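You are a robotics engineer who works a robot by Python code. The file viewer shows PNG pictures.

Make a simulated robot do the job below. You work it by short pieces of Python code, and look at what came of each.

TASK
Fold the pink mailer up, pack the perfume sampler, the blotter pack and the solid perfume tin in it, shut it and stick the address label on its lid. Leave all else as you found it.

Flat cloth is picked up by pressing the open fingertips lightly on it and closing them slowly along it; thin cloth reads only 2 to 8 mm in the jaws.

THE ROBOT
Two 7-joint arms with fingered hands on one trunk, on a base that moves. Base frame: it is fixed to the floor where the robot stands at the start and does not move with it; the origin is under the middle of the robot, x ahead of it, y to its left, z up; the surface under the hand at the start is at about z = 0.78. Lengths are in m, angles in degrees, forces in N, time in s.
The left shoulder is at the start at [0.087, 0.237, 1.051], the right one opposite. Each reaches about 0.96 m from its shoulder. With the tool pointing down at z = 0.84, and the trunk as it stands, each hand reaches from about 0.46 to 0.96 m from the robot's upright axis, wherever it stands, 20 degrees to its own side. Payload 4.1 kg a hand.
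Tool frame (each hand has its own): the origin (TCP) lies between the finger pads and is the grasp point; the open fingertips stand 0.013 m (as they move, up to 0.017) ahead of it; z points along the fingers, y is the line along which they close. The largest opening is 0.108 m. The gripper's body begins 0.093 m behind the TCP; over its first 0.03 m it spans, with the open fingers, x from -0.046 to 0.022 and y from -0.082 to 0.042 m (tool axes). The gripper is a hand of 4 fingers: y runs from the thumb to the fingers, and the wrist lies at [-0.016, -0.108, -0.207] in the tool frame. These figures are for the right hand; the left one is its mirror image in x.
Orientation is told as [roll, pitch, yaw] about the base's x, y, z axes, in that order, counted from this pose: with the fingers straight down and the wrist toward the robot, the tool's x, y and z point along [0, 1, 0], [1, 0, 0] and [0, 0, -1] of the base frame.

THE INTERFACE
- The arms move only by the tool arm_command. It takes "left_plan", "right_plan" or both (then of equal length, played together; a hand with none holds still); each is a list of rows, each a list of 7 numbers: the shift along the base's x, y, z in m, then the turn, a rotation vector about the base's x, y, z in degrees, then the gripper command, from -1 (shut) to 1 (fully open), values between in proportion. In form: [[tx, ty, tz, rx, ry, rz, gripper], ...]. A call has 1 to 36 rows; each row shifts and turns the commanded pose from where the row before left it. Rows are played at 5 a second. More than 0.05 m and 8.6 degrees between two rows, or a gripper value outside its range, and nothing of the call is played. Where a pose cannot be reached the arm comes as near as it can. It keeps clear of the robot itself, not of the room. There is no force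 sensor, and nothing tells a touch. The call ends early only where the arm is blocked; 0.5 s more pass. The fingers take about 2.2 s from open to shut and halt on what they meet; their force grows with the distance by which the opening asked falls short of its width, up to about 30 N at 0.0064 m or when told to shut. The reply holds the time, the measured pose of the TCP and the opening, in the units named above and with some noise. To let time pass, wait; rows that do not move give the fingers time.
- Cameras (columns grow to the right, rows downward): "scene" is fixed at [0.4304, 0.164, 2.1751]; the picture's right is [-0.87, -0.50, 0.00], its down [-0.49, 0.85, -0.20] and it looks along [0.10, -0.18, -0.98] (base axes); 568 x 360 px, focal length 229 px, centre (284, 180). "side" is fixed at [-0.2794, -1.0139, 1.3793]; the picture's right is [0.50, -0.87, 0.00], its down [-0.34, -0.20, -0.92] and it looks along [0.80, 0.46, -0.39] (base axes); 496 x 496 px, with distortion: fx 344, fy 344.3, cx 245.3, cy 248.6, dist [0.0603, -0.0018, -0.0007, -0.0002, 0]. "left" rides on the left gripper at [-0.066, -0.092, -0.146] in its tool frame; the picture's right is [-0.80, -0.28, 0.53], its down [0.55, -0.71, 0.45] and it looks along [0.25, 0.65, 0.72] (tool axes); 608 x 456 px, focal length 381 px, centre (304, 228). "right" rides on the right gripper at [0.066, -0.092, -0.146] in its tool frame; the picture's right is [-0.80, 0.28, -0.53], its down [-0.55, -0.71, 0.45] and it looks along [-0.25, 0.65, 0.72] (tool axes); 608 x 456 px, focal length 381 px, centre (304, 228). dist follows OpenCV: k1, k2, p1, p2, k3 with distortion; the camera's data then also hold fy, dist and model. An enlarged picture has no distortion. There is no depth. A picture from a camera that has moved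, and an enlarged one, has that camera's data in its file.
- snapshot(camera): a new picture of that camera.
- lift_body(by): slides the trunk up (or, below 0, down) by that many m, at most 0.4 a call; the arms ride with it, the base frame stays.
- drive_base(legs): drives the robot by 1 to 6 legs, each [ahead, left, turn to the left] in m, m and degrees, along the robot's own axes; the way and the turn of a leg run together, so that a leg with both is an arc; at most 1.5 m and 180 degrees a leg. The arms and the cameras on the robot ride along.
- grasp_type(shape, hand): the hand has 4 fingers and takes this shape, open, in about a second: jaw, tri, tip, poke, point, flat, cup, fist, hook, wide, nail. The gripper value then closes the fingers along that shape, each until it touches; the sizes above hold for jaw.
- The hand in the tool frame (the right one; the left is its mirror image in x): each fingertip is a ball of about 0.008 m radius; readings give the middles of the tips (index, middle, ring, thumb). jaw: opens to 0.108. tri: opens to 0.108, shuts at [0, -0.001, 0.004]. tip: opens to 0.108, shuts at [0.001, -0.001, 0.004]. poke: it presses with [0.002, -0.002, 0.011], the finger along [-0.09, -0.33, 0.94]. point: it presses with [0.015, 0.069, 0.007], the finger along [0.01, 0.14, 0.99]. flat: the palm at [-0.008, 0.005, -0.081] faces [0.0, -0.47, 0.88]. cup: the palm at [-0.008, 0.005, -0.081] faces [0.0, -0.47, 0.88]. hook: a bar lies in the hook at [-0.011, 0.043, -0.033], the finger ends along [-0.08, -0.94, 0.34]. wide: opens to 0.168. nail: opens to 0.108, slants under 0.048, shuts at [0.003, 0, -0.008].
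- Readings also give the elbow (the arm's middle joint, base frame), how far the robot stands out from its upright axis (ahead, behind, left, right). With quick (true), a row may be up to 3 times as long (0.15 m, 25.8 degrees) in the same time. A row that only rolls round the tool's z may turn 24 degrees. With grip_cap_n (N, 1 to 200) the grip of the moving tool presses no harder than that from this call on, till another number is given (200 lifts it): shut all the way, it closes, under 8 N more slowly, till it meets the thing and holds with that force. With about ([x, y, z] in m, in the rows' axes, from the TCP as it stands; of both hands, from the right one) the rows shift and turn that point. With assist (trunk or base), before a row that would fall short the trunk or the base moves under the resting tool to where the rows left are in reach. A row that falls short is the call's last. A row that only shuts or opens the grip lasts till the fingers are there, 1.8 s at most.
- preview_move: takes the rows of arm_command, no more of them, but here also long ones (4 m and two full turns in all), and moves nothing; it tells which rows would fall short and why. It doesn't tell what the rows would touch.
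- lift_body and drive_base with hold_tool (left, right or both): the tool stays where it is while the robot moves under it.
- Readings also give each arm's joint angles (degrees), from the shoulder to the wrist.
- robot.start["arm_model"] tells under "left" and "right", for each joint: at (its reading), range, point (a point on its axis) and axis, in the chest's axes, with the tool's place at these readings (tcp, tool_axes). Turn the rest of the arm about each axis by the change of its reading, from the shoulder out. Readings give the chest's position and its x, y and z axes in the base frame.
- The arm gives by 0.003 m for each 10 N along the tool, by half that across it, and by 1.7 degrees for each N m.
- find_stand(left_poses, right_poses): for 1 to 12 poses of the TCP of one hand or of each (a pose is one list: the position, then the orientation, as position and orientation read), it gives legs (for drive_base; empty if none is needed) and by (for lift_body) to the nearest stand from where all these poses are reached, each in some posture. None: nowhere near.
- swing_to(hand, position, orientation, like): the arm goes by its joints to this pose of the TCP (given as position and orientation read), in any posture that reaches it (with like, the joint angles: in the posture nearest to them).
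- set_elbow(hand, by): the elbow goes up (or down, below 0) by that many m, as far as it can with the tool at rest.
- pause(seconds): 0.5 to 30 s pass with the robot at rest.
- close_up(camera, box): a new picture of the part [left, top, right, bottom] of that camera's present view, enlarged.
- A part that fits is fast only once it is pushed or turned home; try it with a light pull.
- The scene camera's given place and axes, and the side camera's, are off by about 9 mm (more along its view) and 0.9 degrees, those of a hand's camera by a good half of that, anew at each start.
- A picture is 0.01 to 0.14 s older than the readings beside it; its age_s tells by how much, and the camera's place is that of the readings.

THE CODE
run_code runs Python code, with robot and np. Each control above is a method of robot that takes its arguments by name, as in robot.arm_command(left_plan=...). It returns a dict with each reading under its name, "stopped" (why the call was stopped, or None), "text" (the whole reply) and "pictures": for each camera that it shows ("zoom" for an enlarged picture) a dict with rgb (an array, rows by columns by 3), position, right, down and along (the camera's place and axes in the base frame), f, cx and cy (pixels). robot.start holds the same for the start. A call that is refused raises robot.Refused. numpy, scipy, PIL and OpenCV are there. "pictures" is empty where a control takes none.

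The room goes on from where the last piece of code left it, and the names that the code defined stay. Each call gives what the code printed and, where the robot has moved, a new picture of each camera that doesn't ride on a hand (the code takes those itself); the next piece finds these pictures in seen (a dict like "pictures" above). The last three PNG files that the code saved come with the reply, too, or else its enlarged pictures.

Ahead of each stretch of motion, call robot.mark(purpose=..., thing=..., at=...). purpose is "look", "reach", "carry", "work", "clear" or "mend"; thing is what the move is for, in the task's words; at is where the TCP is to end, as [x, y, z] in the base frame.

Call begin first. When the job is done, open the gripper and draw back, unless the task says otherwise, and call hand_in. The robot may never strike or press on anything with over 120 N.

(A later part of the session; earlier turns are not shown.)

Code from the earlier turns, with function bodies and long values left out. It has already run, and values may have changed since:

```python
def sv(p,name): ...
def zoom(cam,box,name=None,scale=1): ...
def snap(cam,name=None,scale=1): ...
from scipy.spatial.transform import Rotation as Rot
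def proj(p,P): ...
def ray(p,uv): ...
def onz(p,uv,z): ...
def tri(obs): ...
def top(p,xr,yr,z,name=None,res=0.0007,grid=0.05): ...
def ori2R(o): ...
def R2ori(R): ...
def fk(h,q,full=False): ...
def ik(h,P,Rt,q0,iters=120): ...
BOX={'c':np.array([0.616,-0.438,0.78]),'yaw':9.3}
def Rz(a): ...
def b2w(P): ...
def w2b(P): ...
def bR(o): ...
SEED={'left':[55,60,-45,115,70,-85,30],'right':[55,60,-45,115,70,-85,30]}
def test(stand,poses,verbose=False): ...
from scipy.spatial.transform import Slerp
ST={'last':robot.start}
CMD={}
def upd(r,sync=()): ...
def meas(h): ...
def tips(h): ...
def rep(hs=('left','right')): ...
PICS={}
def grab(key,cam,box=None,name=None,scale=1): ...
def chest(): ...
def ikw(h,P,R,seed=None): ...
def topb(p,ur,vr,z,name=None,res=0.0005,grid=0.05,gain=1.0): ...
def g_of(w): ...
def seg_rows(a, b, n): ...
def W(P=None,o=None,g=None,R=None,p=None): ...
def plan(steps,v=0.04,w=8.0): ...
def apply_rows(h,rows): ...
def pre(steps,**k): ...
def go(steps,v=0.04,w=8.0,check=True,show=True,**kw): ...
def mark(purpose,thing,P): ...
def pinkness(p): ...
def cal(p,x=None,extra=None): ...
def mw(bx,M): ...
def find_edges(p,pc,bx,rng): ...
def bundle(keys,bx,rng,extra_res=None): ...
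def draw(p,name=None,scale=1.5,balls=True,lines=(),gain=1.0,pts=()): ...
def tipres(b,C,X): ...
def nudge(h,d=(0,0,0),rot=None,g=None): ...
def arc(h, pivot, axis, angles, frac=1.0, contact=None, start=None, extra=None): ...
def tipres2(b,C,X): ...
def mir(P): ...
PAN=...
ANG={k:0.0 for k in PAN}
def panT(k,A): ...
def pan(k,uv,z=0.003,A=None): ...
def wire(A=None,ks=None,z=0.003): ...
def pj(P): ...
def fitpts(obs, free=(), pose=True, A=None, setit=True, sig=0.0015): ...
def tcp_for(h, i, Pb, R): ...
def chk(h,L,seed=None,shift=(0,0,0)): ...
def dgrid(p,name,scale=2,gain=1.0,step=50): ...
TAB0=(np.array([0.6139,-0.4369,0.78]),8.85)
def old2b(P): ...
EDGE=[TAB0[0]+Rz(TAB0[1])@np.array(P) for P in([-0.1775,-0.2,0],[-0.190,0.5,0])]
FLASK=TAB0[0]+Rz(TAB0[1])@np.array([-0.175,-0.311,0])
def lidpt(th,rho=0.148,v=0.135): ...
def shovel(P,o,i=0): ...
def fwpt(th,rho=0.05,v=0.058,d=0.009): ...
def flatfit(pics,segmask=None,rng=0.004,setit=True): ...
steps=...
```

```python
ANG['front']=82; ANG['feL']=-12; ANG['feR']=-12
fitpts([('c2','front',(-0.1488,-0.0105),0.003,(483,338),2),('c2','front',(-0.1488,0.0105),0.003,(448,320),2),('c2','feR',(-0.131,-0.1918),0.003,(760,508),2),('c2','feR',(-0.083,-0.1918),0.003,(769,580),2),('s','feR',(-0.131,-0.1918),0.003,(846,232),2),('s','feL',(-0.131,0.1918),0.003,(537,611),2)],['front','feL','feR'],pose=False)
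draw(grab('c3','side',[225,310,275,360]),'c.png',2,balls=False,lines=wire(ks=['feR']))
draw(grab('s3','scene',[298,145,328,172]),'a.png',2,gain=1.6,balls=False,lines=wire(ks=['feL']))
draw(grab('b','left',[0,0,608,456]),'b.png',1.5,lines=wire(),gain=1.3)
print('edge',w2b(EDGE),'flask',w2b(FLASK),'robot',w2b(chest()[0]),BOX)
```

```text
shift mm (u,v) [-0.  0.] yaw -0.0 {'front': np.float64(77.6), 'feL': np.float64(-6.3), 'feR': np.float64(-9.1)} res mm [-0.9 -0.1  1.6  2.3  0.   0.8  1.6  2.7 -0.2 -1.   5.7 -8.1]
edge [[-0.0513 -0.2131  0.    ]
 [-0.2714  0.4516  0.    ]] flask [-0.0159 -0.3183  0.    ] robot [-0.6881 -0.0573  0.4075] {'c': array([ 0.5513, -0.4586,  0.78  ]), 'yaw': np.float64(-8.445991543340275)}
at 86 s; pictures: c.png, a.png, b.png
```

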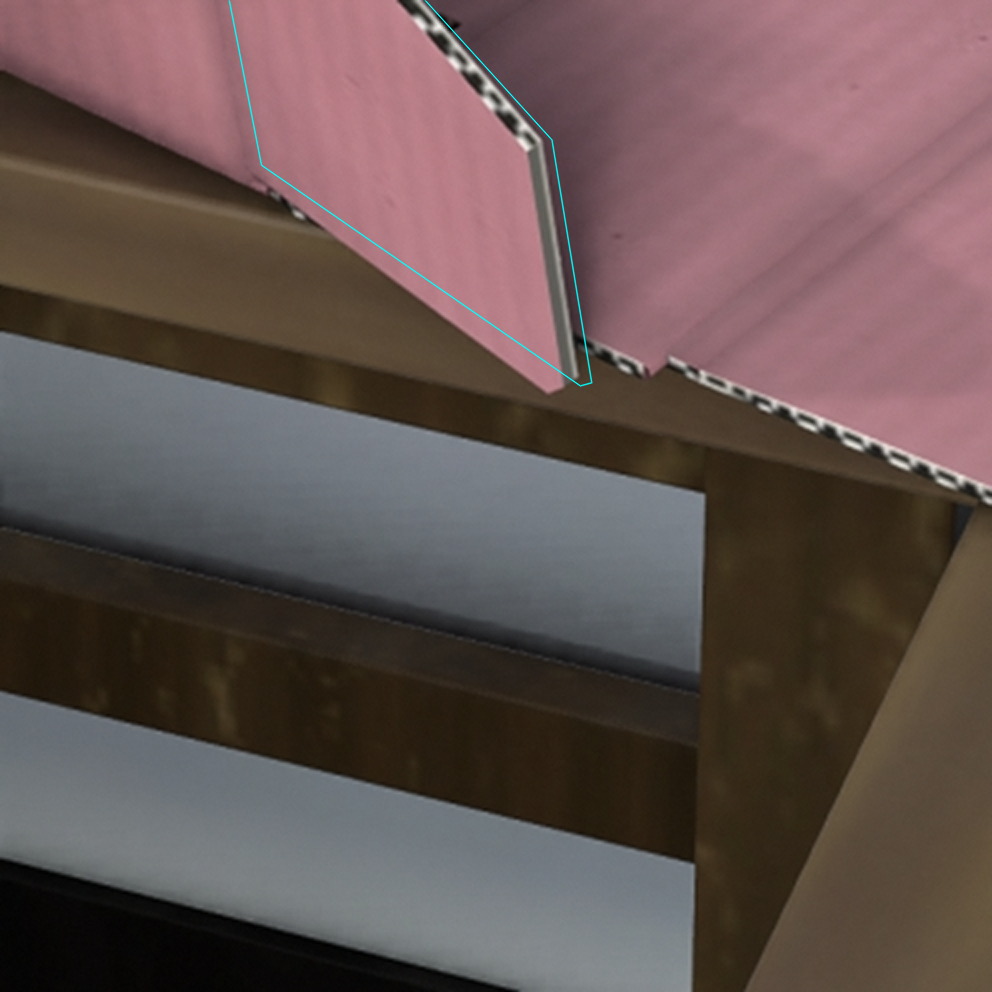

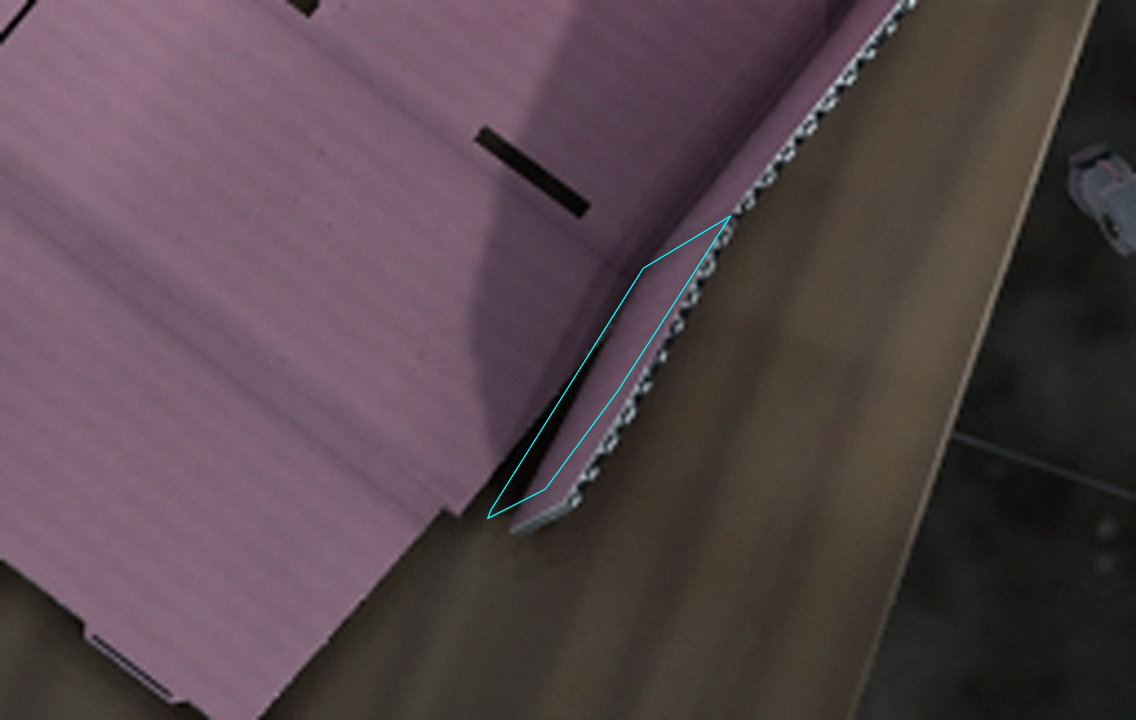

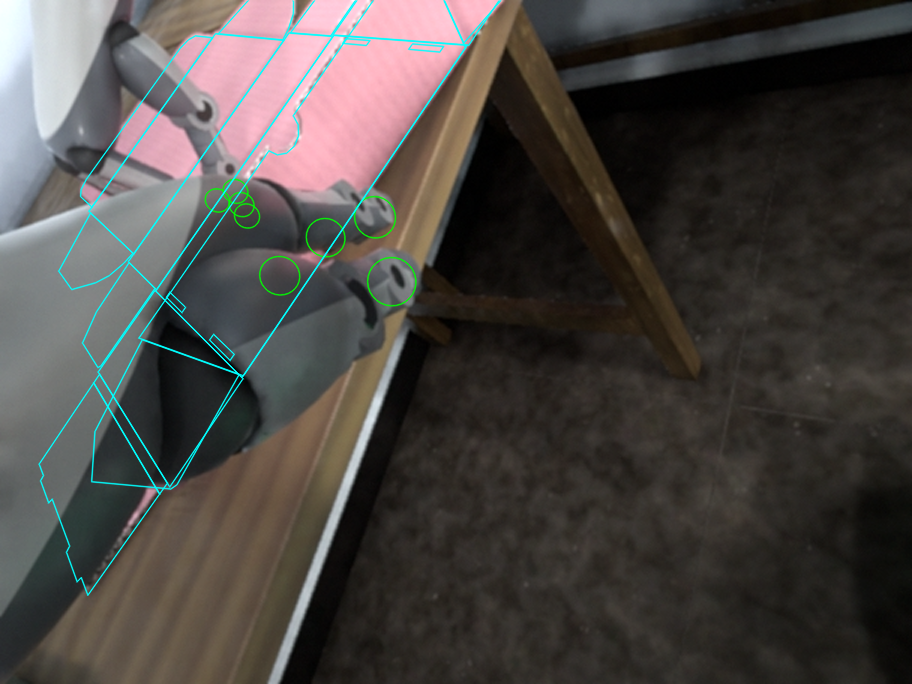

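```python
r=upd(robot.pause(seconds=3))
ANG['feL']=-13; ANG['feR']=-13; ANG['front']=78
draw(grab('c3','side',[225,310,275,360]),'c.png',1.3,balls=False,lines=wire(dict(ANG,front=77.6,feR=-9.1),ks=['feR']))
def T2w(P): return TAB0[0]+Rz(TAB0[1])@np.array(list(P)+[0]*(3-len(P)),float)
def w2T(P): return (np.asarray(P,float)-TAB0[0])@Rz(TAB0[1])
print(w2T(BOX['c']),BOX['yaw']-TAB0[1])
def test2(robot_xyh,dz,box,L,verbose=True):
    sv_=dict(BOX); BOX['c']=T2w(box[:2]); BOX['yaw']=box[2]+TAB0[1]
    c=np.array([robot_xyh[0],robot_xyh[1],1.0417+dz]); Rc=Rz(robot_xyh[2]); out=[]
    for h,P,o in L:
        q,ep,er,mg=ik(h,Rc.T@(b2w(P)-c),Rc.T@bR(o),SEED[h]); pts=fk(h,q,True)[2]
        if verbose: print(h,np.round(P,3),o,np.round(q),'err %.4f %.1f margin %d'%(ep,er,mg),'elbowT',np.round(w2T(Rc@pts[3]+c),2))
        out.append('%3d%s'%(mg,'!' if ep>0.003 or er>1 else ' '))
    BOX.update(sv_); return ' '.join(out)
o1=[0,-10,-100]; o2=[0,0,-145]; o3=[0,25,-145]
for rb in((-0.03,-0.188,-11),(-0.06,-0.24,-8),(0.0,-0.15,-15)):
  for dz in(0.08,0.15):
    print(rb,dz,test2(rb,dz,(-0.065,-0.012,-17.3),[('right',(-0.087,0.06,0.05),(0,-10,0))],False),'|',
      test2(rb,dz,(-0.135,0,20),[('right',(-0.095,0.06,0.04),(0,-22,0)),('left',shovel([0.2,0.2,0.016],o1,1),o1),('left',shovel([0.2,0.1,0.016],o1,1),o1)],False),'|',
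      test2(rb,dz,(-0.085,0,20),[('right',(-0.03,0.03,0.014),(-20,0,90)),('right',(-0.03,0.03,0.014),(-10,-10,60)),('left',shovel([0.2,0.1,0.016],o1,1),o1),('left',shovel([0.125,0.07,0.05],o2,1),o2),('left',shovel([0.085,0.06,0.06],o2,1),o2),('left',shovel([0.035,0.06,0.047],o3,1),o3)],False))
```

```text
[-0.0652 -0.0118  0.    ] -17.295991543340275
(-0.03, -0.188, -11) 0.08   8  |   2   17   27  |  34   31   35   38   41   41 
(-0.03, -0.188, -11) 0.15  17  |  10   24   34  |  39   36   42   40   43   43 
(-0.06, -0.24, -8) 0.08  12  |   1   24   33  |  35   31   43   33   36   40 
(-0.06, -0.24, -8) 0.15  21  |   9   31   40  |  41   37   50   35   38   42 
(0.0, -0.15, -15) 0.08   5  |   3   10   21  |  34   31   28   42   45   42 
(0.0, -0.15, -15) 0.15  14  |  10   18   28  |  39   37   35   44   47   44
at 90 s; pictures: scene, side, c.png
```

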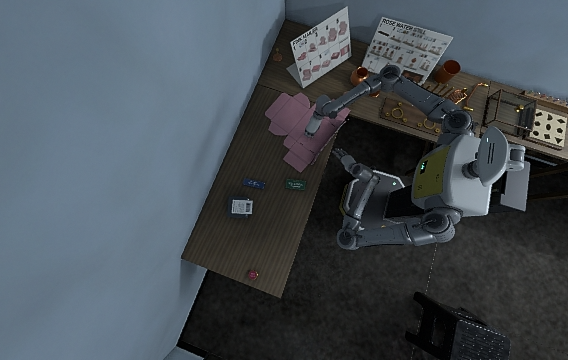

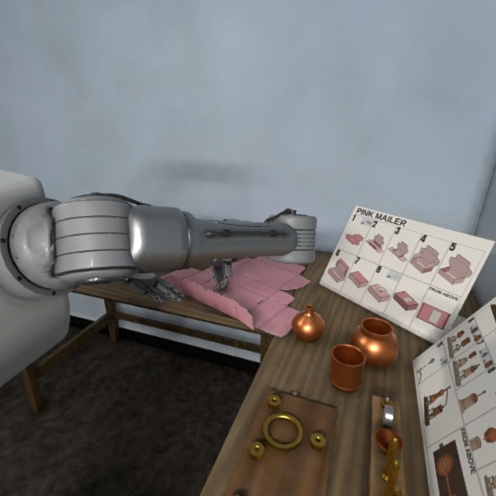

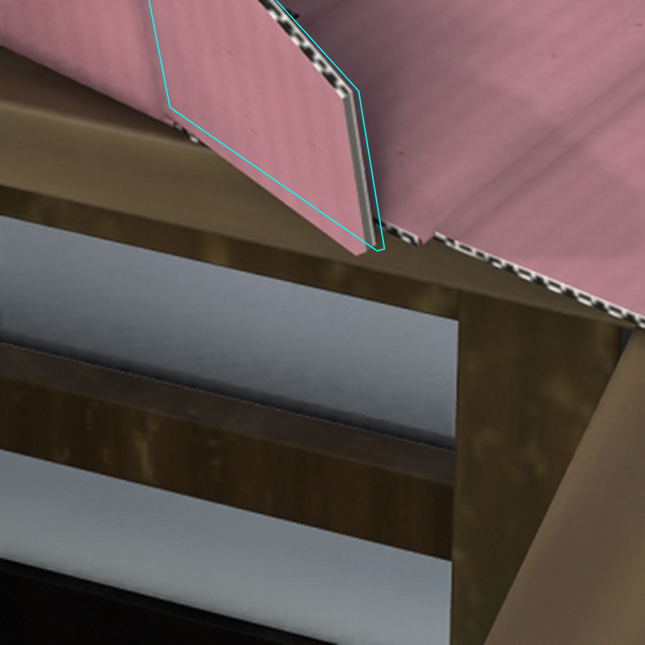

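```python
upd(ST['last'],('left','right'))
mark('reach','pink mailer',[-0.087,0.05,0.051])
steps=[{'right':W([0.03,0.035,0.045],[0,0,90],-0.8),'left':W(shovel([-0.16,0.09,0.09],[0,4,-32],1),[0,4,-32])},
       {'right':W([-0.10,0.10,0.125],[0,-10,22],-0.1),'left':W(shovel([-0.08,0.36,0.15],[0,0,-65],1),[0,0,-65])}]
if pre(steps): go(steps)
def leg_to(x,y,hd):
    X,Y,H=ST['last']['robot x, y, heading']; dh=hd-H
    d=Rz(-(H+dh/2))@np.array([x-X,y-Y,0]); k=1 if abs(dh)<1e-3 else np.radians(dh/2)/np.sin(np.radians(dh/2))
    return [float(d[0]*k),float(d[1]*k),float(dh)]
def ride(P,x,y,hd):
    X,Y,H=ST['last']['robot x, y, heading']; return np.array([x,y,0])+Rz(hd-H)@(np.array(P)-[X,Y,0])
print(leg_to(-0.075,-0.25,-8),w2b(ride(meas('right')[0],-0.075,-0.25,-8)),w2T(ride(tips('left')[1],-0.075,-0.25,-8)))
```

```text
11 rows; every row is in reach
t 95.0 stopped None
left box [-0.1348  0.4592  0.1322] ori [ -0.3  -0.4 -64.9] err mm [3.  0.9 2.1] w 0.0001 q [ 61.  56. -51.  77. 110. -74. -59.] elbow [-0.51  0.53  0.36]
right box [-0.1031  0.0973  0.1055] ori [ 0.2 -9.3 22.3] err mm [ -3.1  -2.7 -19.5] w 0.0477 q [ 53.  40. -72. 123.  15. -90.  88.] elbow [-0.18 -0.31  0.25]
[0.07223746037846276, 0.1663895495338049, -20.3] [-0.0443  0.0596  0.1055] [0.092  0.2502 0.1541]
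at 95 s; pictures: scene, side
```

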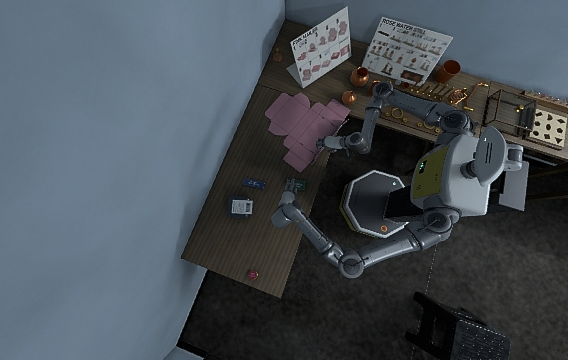

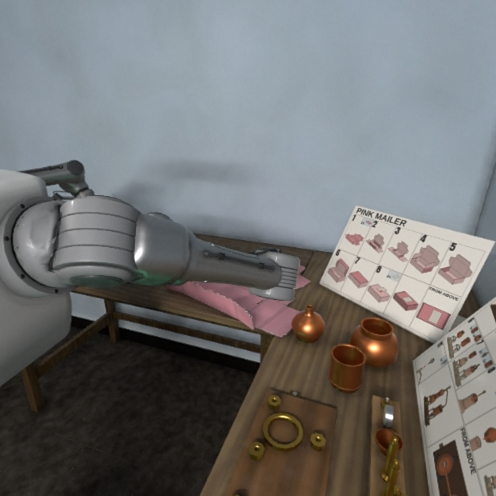

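```python
upd(ST['last'],('left','right'))
flatfit([grab('s','scene',[250,90,380,178])],lambda m:m[0]>-0.078,rng=0.012)
draw(PICS['s'],'a.png',2,lines=wire(),gain=1.3)
draw(grab('a2','right',[0,0,608,456]),'b.png',1.5,lines=wire())
```

```text
n 175 shift mm [0.1 0.1] dyaw -0.01 med 0.29
at 95 s; pictures: a.png, b.png
```

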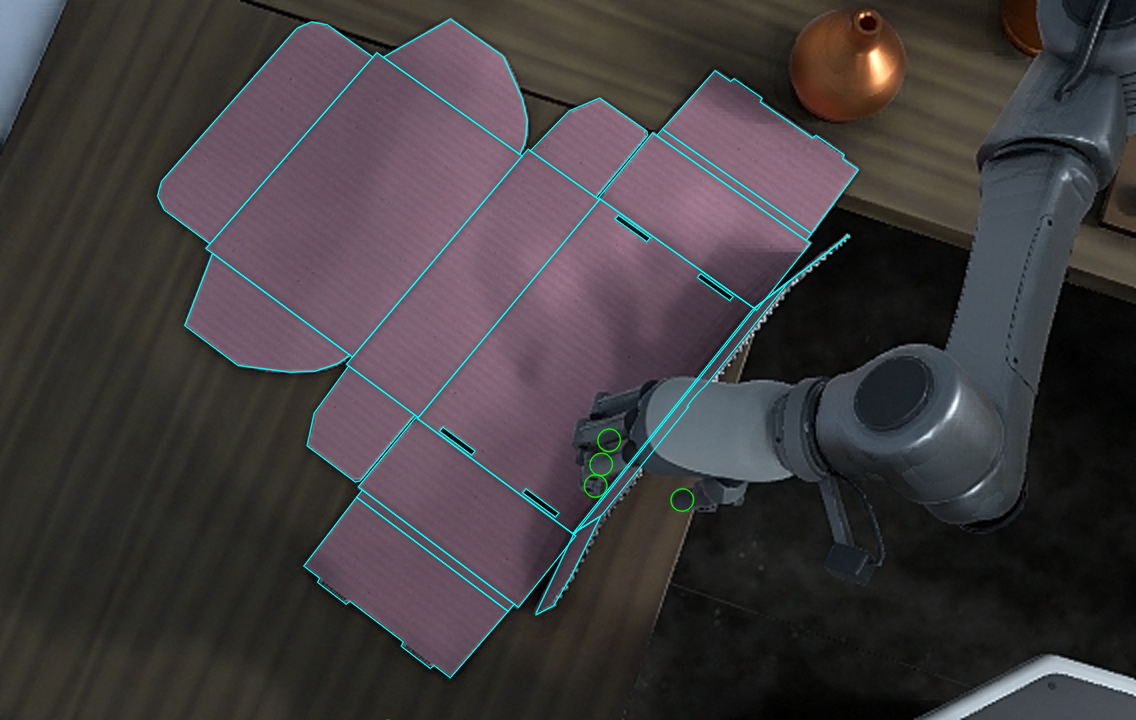

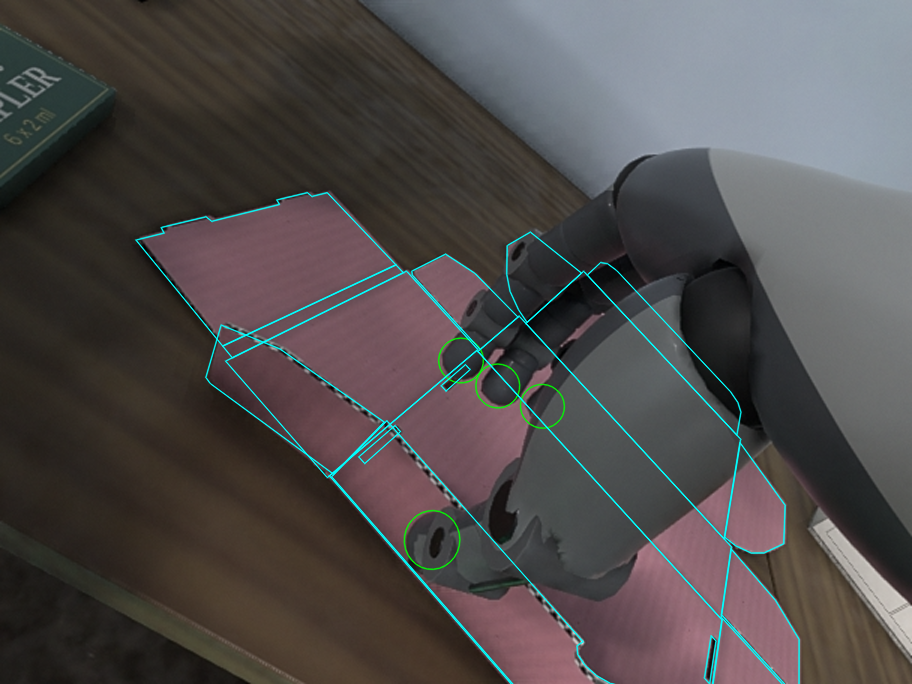

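```python
r=upd(robot.drive_base(legs=[leg_to(-0.075,-0.25,-8)]),('left','right')); print(r['stopped'],r['robot x, y, heading']); rep()
og=[0,-12,0]
steps=[{'right':W([-0.094,0.05,0.092],og)},{'right':W([-0.087,0.05,0.052],og),'v':0.025}]
if pre(steps):
    go(steps); print(w2b(tips('right')))
    draw(grab('a2','right',[0,0,608,456]),'b.png',1.5,lines=wire())
```

```text
None [-0.0731, -0.2491, -7.7]
t 96.9 stopped None
left box [0.0497 0.4138 0.1311] ori [ -0.3  -0.5 -85. ] err mm [0. 0. 0.] w 0.0001 q [ 61.  56. -51.  77. 110. -74. -60.] elbow [-0.28  0.61  0.36]
right box [-0.0431  0.0614  0.1046] ori [ 0.1 -9.2  2.4] err mm [0. 0. 0.] w 0.0477 q [ 53.  40. -72. 123.  15. -90.  88.] elbow [-0.26 -0.29  0.25]
4 rows; every row is in reach
t 98.1 stopped None
right box [-0.0887  0.0499  0.054 ] ori [  0.  -12.1   0.1] err mm [-1.7 -0.1  2. ] w 0.0477 q [ 46.  39. -78. 125.   2. -92.  92.] elbow [-0.29 -0.3   0.21]
[[-0.0568  0.0572  0.0567]
 [-0.0566  0.0401  0.0563]
 [-0.0575  0.0225  0.0607]
 [-0.1194  0.0467  0.0444]]
at 98 s; pictures: scene, side, b.png
```

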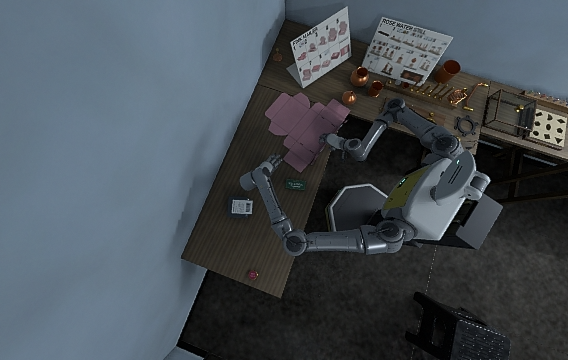

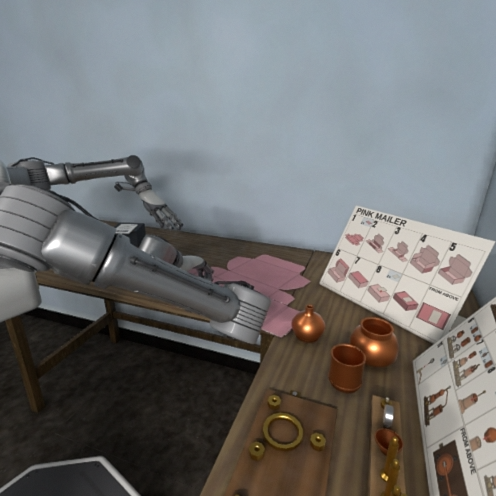

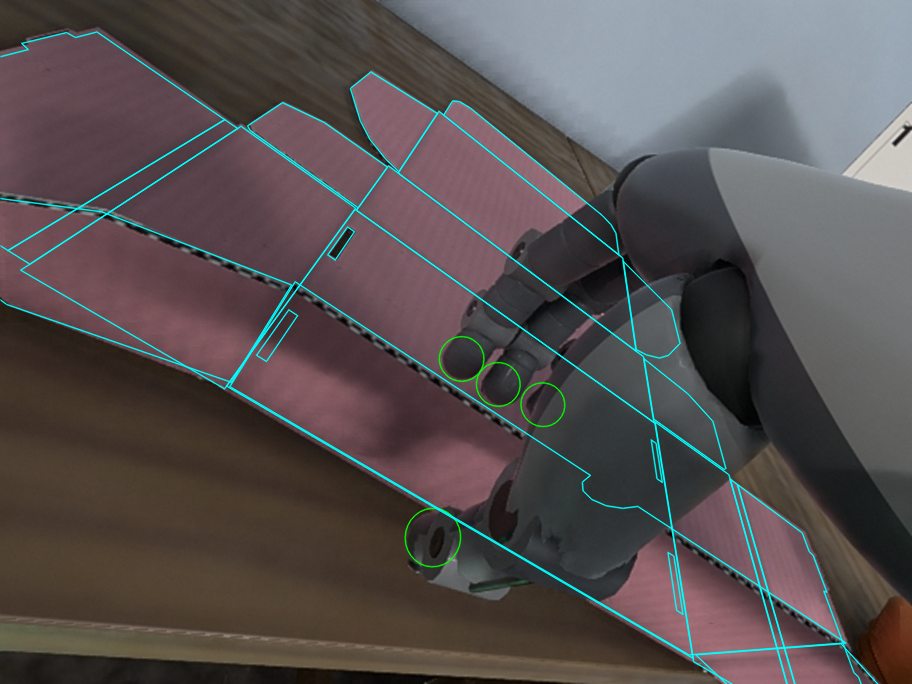

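```python
from shapely.geometry import Polygon, Point
```

```text
Traceback (most recent call last):
  File "code69", line 2, in <module>
    from shapely.geometry import Polygon, Point
ModuleNotFoundError: No module named 'shapely'
at 98 s; pictures: none, as the robot has not moved
```

```python
def dens(P,step=0.004):
    P=np.array(P); out=[]
    for a,b in zip(P,np.roll(P,-1,0)):
        n=max(1,int(np.linalg.norm(b-a)/step)); out+=[a+(b-a)*t for t in np.arange(n)/n]
    return np.array(out)
SAMP=dens([(0.015,0.336),(0.0,0.393),(-0.116,0.361),(-0.103,0.307)])
CARD=dens([(0.136,-0.289),(0.28,-0.38),(0.0,-0.72),(-0.09,-0.64)])
def clear(pose,A=None):
    O=np.vstack([dens(pan(k,PAN[k][3],A=A)) for k in PAN]); O=O[O[:,2]<0.1]; O2=(O@Rz(pose[2]).T)[:,:2]+pose[:2]
    lo=O2[O[:,2]<0.03]
    return np.round([np.linalg.norm(O2-[-0.175,-0.311],axis=1).min(),np.linalg.norm(lo[:,None]-SAMP[None],axis=2).min(),np.linalg.norm(O2[:,None]-CARD[None],axis=2).min()],3)
way=np.array([(-0.0652,-0.0118,-17.3),(-0.066,0.008,-14),(-0.078,0.013,0),(-0.10,0.008,12),(-0.135,0.0,20),(-0.085,-0.002,20)])
for a,b in zip(way,way[1:]):
    for t in(0,0.33,0.67): print(np.round(a+(b-a)*t,3),clear(a+(b-a)*t))
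print(clear(way[-1]))
```

```text
[ -0.065  -0.012 -17.3  ] [0.047 0.052 0.033]
[ -0.065  -0.005 -16.211] [0.052 0.044 0.044]
[ -0.066   0.001 -15.089] [0.058 0.036 0.056]
[ -0.066   0.008 -14.   ] [0.063 0.028 0.067]
[-0.07  0.01 -9.38] [0.061 0.022 0.089]
[-0.074  0.011 -4.62 ] [0.06 0.02 0.11]
[-0.078  0.013  0.   ] [0.061 0.022 0.13 ]
[-0.085  0.011  3.96 ] [0.062 0.027 0.131]
[-0.093  0.01   8.04 ] [0.066 0.023 0.124]
[-0.1    0.008 12.   ] [0.074 0.021 0.119]
[-0.112  0.005 14.64 ] [0.073 0.025 0.121]
[-0.123  0.003 17.36 ] [0.073 0.042 0.124]
[-0.135  0.    20.   ] [0.073 0.064 0.127]
[-0.119 -0.001 20.   ] [0.088 0.051 0.113]
[-0.102 -0.001 20.   ] [0.104 0.039 0.099]
[0.113 0.033 0.086]
at 98 s; pictures: none, as the robot has not moved
```

```python
def carry(h,poses,lift=0.0):
    # the hand keeps its place on the box while the box goes through poses (u_T,v_T,yaw_T)
    pb=w2b(CMD[h]['p']); Rb=Rz(-BOX['yaw'])@CMD[h]['R']; out=[]
    for u,v,y in poses:
        Y=Rz(y+TAB0[1]); out.append({h:{'p':T2w([u,v])+Y@(pb+[0,0,lift]),'R':Y@Rb}})
    return out
def setbox(u,v,y): BOX['c']=T2w([u,v]); BOX['yaw']=y+TAB0[1]
go([{'right':nudge('right',[0.001,0,-0.001],g=-1.0)}],show=False)
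go([{'right':{'g':-1.0}}]) if ST['last']['right_grip_width']>0.006 else rep(('right',))
mark('carry','pink mailer',w2b(T2w([-0.234,0.017,0.051])))
steps=carry('right',way[1:5]); setbox(*way[4]); o1=[0,-10,-100]
tgt=W(shovel([0.205,0.222,0.062],o1,1),o1); l0=CMD['left']; sl=Slerp([0,1],Rot.from_matrix([l0['R'],tgt['R']]))
for i,s_ in enumerate(steps):
    t=(i+1)/len(steps); s_['left']={'p':l0['p']+(tgt['p']-l0['p'])*t,'R':sl(t).as_matrix()}; s_['w']=5; s_['v']=0.02
if pre(steps):
    go(steps); print(w2b(tips('left')))
    flatfit([grab('s','scene',[240,100,370,188])],lambda m:m[0]>-0.078,rng=0.012)
    draw(PICS['s'],'a.png',2,lines=wire(),gain=1.3)
    draw(grab('b','left',[0,0,608,456]),'b.png',1.5,lines=wire(),gain=1.3)
    print(w2T(BOX['c']),BOX['yaw']-TAB0[1],'edge',w2b(EDGE))
```

```text
t 99.9 stopped None
right box [-0.0868  0.0513  0.053 ] ori [  0.  -12.1   0.1] err mm [-0.8  1.3  2. ] w 0.0025 q [ 46.  39. -78. 124.   2. -92.  92.] elbow [-0.29 -0.3   0.21]
12 rows; every row is in reach
t 103.6 stopped None
left box [0.213  0.3294 0.0239] ori [  0.2 -10.1 -99.9] err mm [-0.1 -1.2  1.2] w 0.0001 q [ 33.  72. -54. 117.  85. -31. -24.] elbow [0.15 0.78 0.32]
right box [-0.0854  0.0494  0.0516] ori [ -0.1 -12.2   0.2] err mm [ 0.6 -0.6  0.6] w 0.0 q [ 41.  68. -84. 136.  -3. -46.  74.] elbow [-0.51 -0.16  0.3 ]
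[[0.1842 0.2376 0.0641]
 [0.2048 0.2201 0.0649]
 [0.2302 0.2257 0.068 ]
 [0.191  0.284  0.0626]]
n 166 shift mm [ -8.2 -13.3] dyaw -8.33 med 0.26
[-0.1382 -0.0153  0.    ] 11.67186181426729 edge [[-0.0759 -0.1729  0.    ]
 [ 0.0535  0.5151  0.    ]]
at 104 s; pictures: scene, side, a.png, b.png
```

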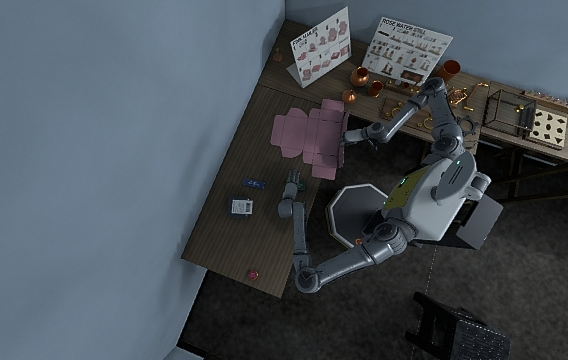

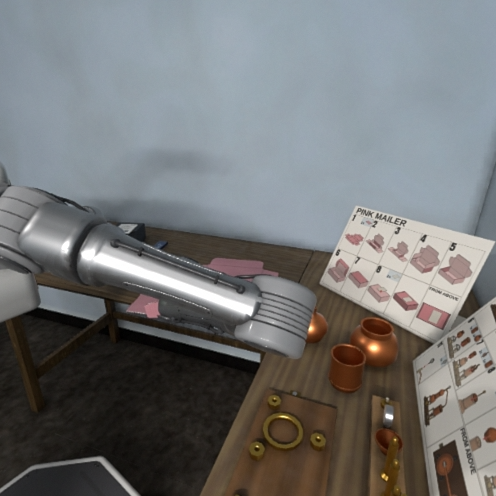

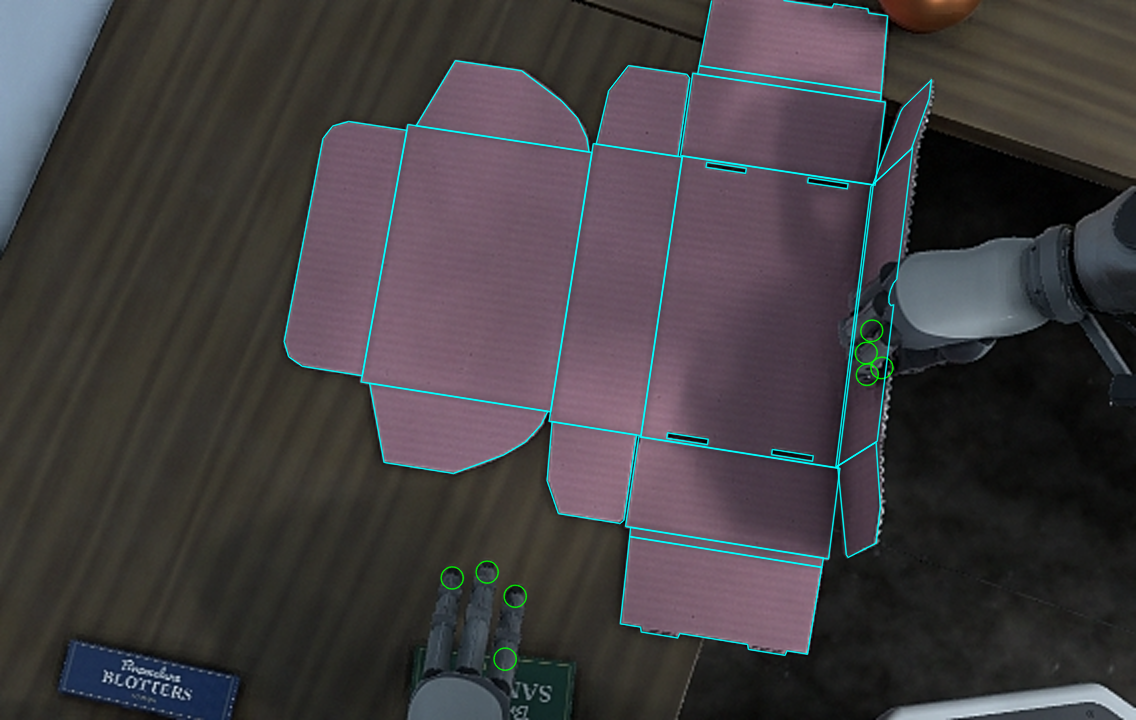

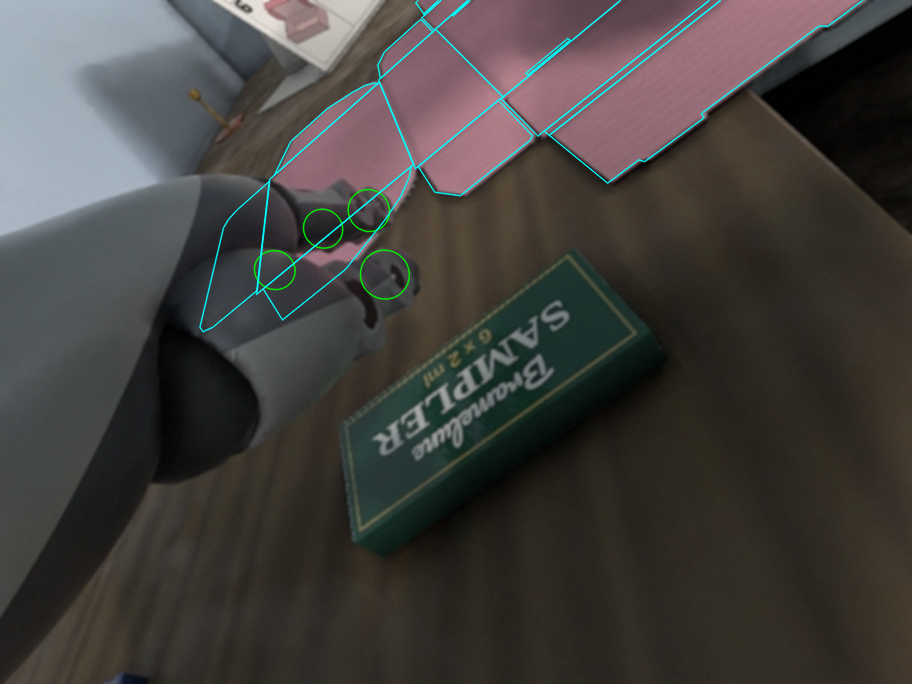

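```python
mark('work','pink mailer',[-0.087,0.06,0.04])
upd(ST['last'],('left',))
go([{'right':nudge('right',[0,0,-0.012]),'left':W(shovel([0.2,0.212,0.045],o1,1),o1),'n':4}])
draw(grab('b','left',[0,0,608,456]),'b.png',1.5,lines=wire(),gain=1.3)
draw(grab('s','scene',[240,100,370,188]),'a.png',2,lines=wire(),gain=1.3)
print(w2b(tips('left')))
```

```text
t 104.9 stopped None
left box [0.2069 0.3214 0.0066] ori [ -0.6  -9.8 -99.8] err mm [-1.2  0.9  0.9] w 0.0001 q [ 40.  61. -54. 102.  99. -42. -42.] elbow [0.07 0.74 0.29]
right box [-0.0861  0.051   0.0417] ori [ -0.3 -12.3   8.6] err mm [ 0.  -0.4  2.7] w 0.0 q [ 40.  67. -84. 135.  -4. -46.  74.] elbow [-0.48 -0.21  0.3 ]
[[0.1786 0.2293 0.0465]
 [0.1992 0.2118 0.0469]
 [0.2247 0.2175 0.0497]
 [0.1854 0.2758 0.0452]]
at 105 s; pictures: scene, side, b.png, a.png
```

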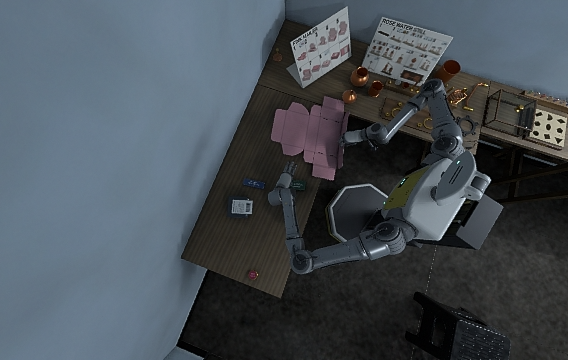

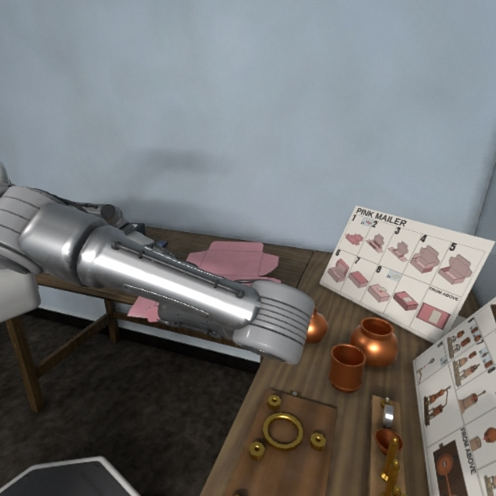

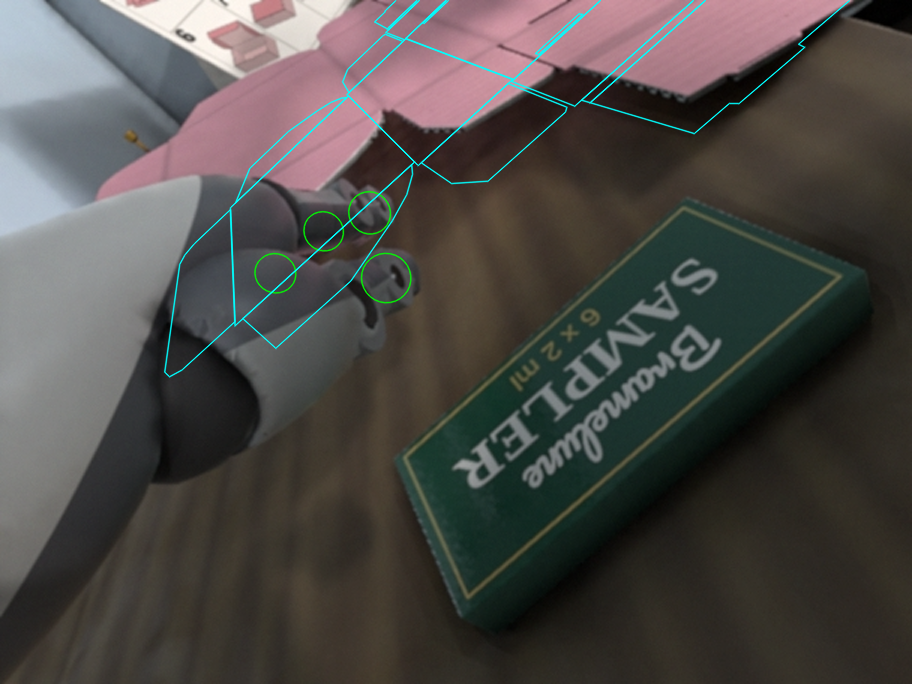

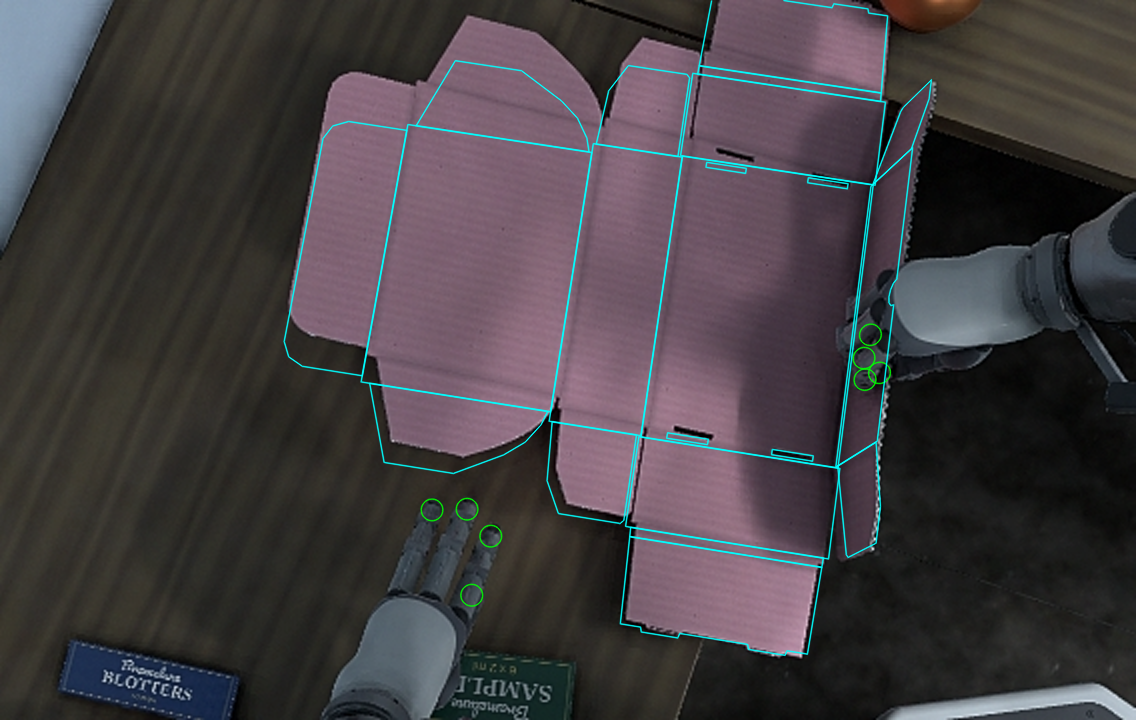

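```python
A_,B_=cal(PICS['s']),cal(PICS['b'])
for a,b in[((558,399),(385,114)),((567,503),(465,127)),((625,620),(692,97))]:
    X,e=tri([(A_,np.array(a)/2),(B_,np.array(b)/1.5)]); print(w2b(X),e)
for z in(0.035,0.045,0.055): print(w2b(onz(A_,np.array((463,456))/2,0.78+z)),w2b(onz(B_,np.array((318,188))/1.5,0.78+z)))
S_=cal(PICS['sc1b']); C_=cal(PICS['e3'])
X,e=tri([(A_,np.array((575,663))/2),(B_,np.array((688,198))/1.5)]); print('sampler top corner',w2T(X),w2b(X),e)
```

```text
[0.1447 0.1111 0.0351] [array([0.2, 0. ]), array([-0.4,  0.3])]
[0.1252 0.1899 0.0304] [array([0.6, 0.2]), array([-1.2,  0.9])]
[0.0684 0.269  0.0161] [array([0.5, 0.4]), array([-2. ,  0.8])]
[0.2091 0.1676 0.035 ] [0.1984 0.1261 0.035 ]
[0.2089 0.1708 0.045 ] [0.1945 0.1584 0.045 ]
[0.2086 0.1741 0.055 ] [0.1907 0.1907 0.055 ]
sampler top corner [-0.1016  0.3062  0.0156] [0.1009 0.3075 0.0156] [array([0.3, 0.2]), array([-1.3,  0.5])]
at 105 s; pictures: none, as the robot has not moved
```

```python
o1=[0,-13,-100]
go([{'left':W(shovel([0.2,0.192,0.027],o1,1),o1)},{'left':W(shovel([0.205,0.095,0.018],o1,1),o1),'v':0.025}])
draw(grab('b','left',[0,0,608,456]),'b.png',1.5,lines=wire(),gain=1.3)
draw(grab('s','scene',[240,100,370,188]),'a.png',2,lines=wire(),gain=1.3)
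print(w2b(tips('left')))
```

```text
t 106.4 stopped None
left box [ 0.2131  0.2009 -0.0279] ori [  -0.5  -12.9 -100. ] err mm [ 0.4 -0.5 -1. ] w 0.0001 q [ 46.  45. -58.  87.  95. -40. -42.] elbow [0.09 0.64 0.24]
[[0.1849 0.1111 0.0171]
 [0.2062 0.0943 0.0177]
 [0.231  0.0993 0.0206]
 [0.1918 0.1575 0.0132]]
at 106 s; pictures: scene, side, b.png, a.png
```

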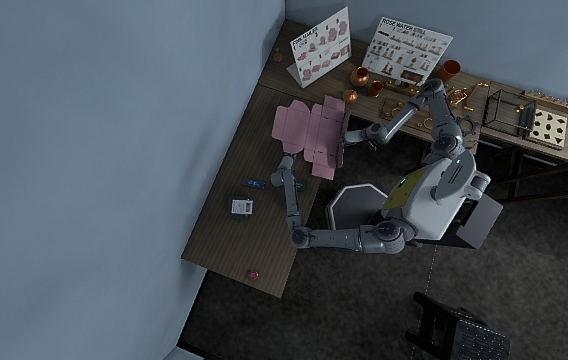

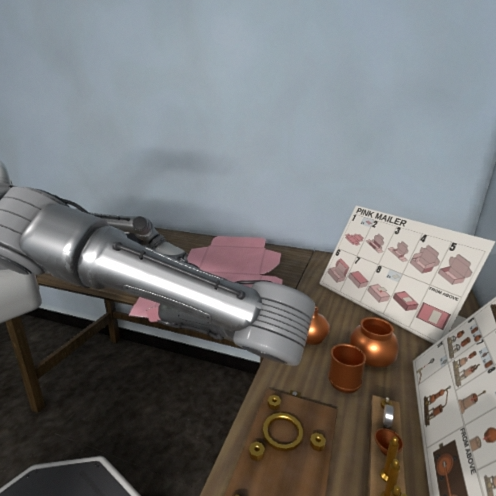

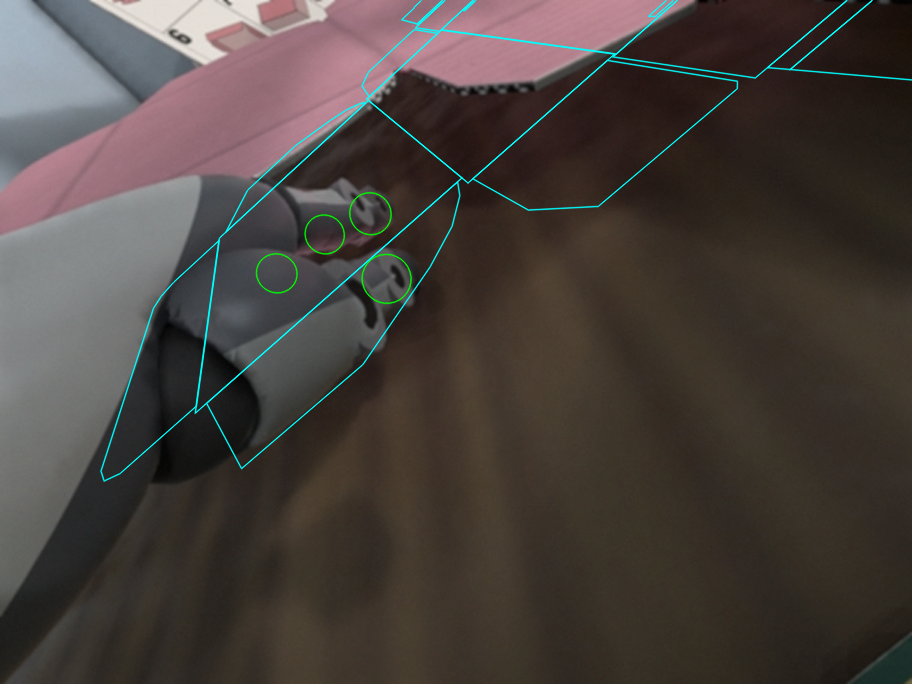

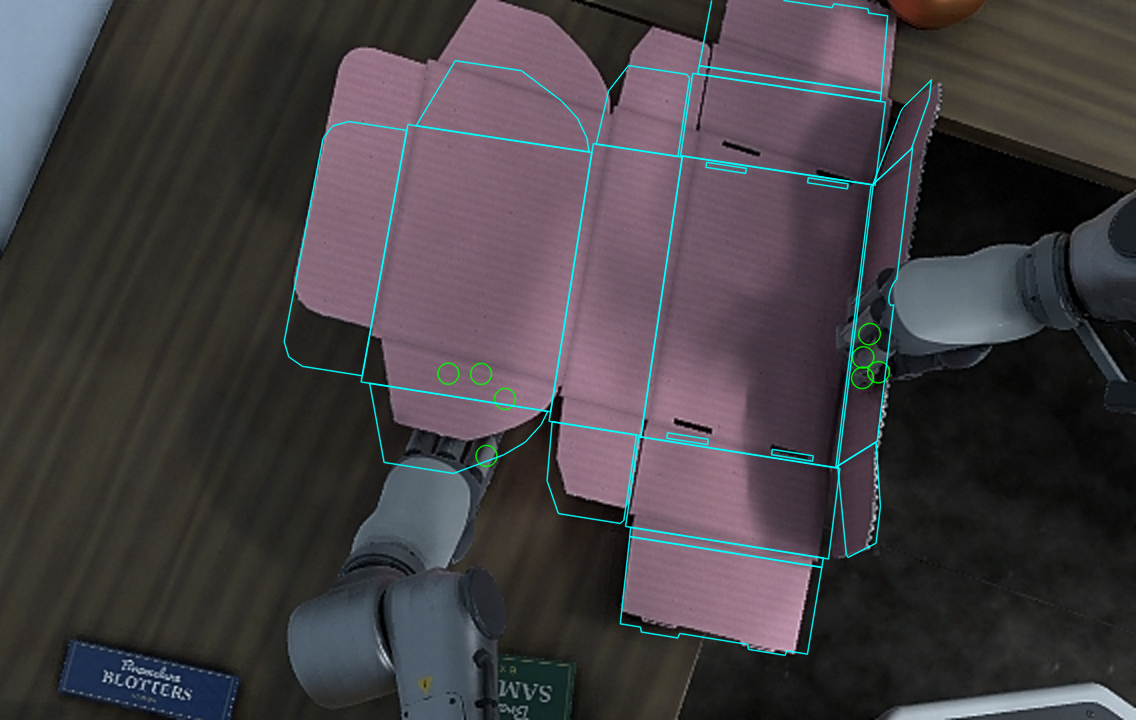

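```python
d=np.array([0.055,0.008,0])
go([{'right':nudge('right',[0.002,0,0.012]),'left':nudge('left',[0,-0.004,0.002]),'n':2},{'right':nudge('right',d+[0,0,0.011]),'left':nudge('left',d+[0,-0.004,0.002]),'v':0.018}])
BOX['c']=b2w(d); BOX['yaw']-=2
draw(grab('s','scene',[235,95,365,183]),'a.png',2,lines=wire(),gain=1.3)
draw(grab('a','right',[0,0,608,456]),'b.png',1.5,lines=wire(),gain=1.0)
```

```text
t 108.2 stopped None
left box [ 0.2673  0.2062 -0.0248] ori [  -0.4  -12.9 -100. ] err mm [-0.3  0.8  0.1] w 0.0001 q [ 49.  42. -52.  74. 102. -47. -54.] elbow [0.09 0.6  0.24]
right box [-0.0311  0.0584  0.0519] ori [  0.1 -12.3   8.3] err mm [ 0.  -1.   1.9] w 0.0 q [ 46.  61. -83. 130.   4. -48.  72.] elbow [-0.42 -0.2   0.29]
at 108 s; pictures: scene, side, a.png, b.png
```

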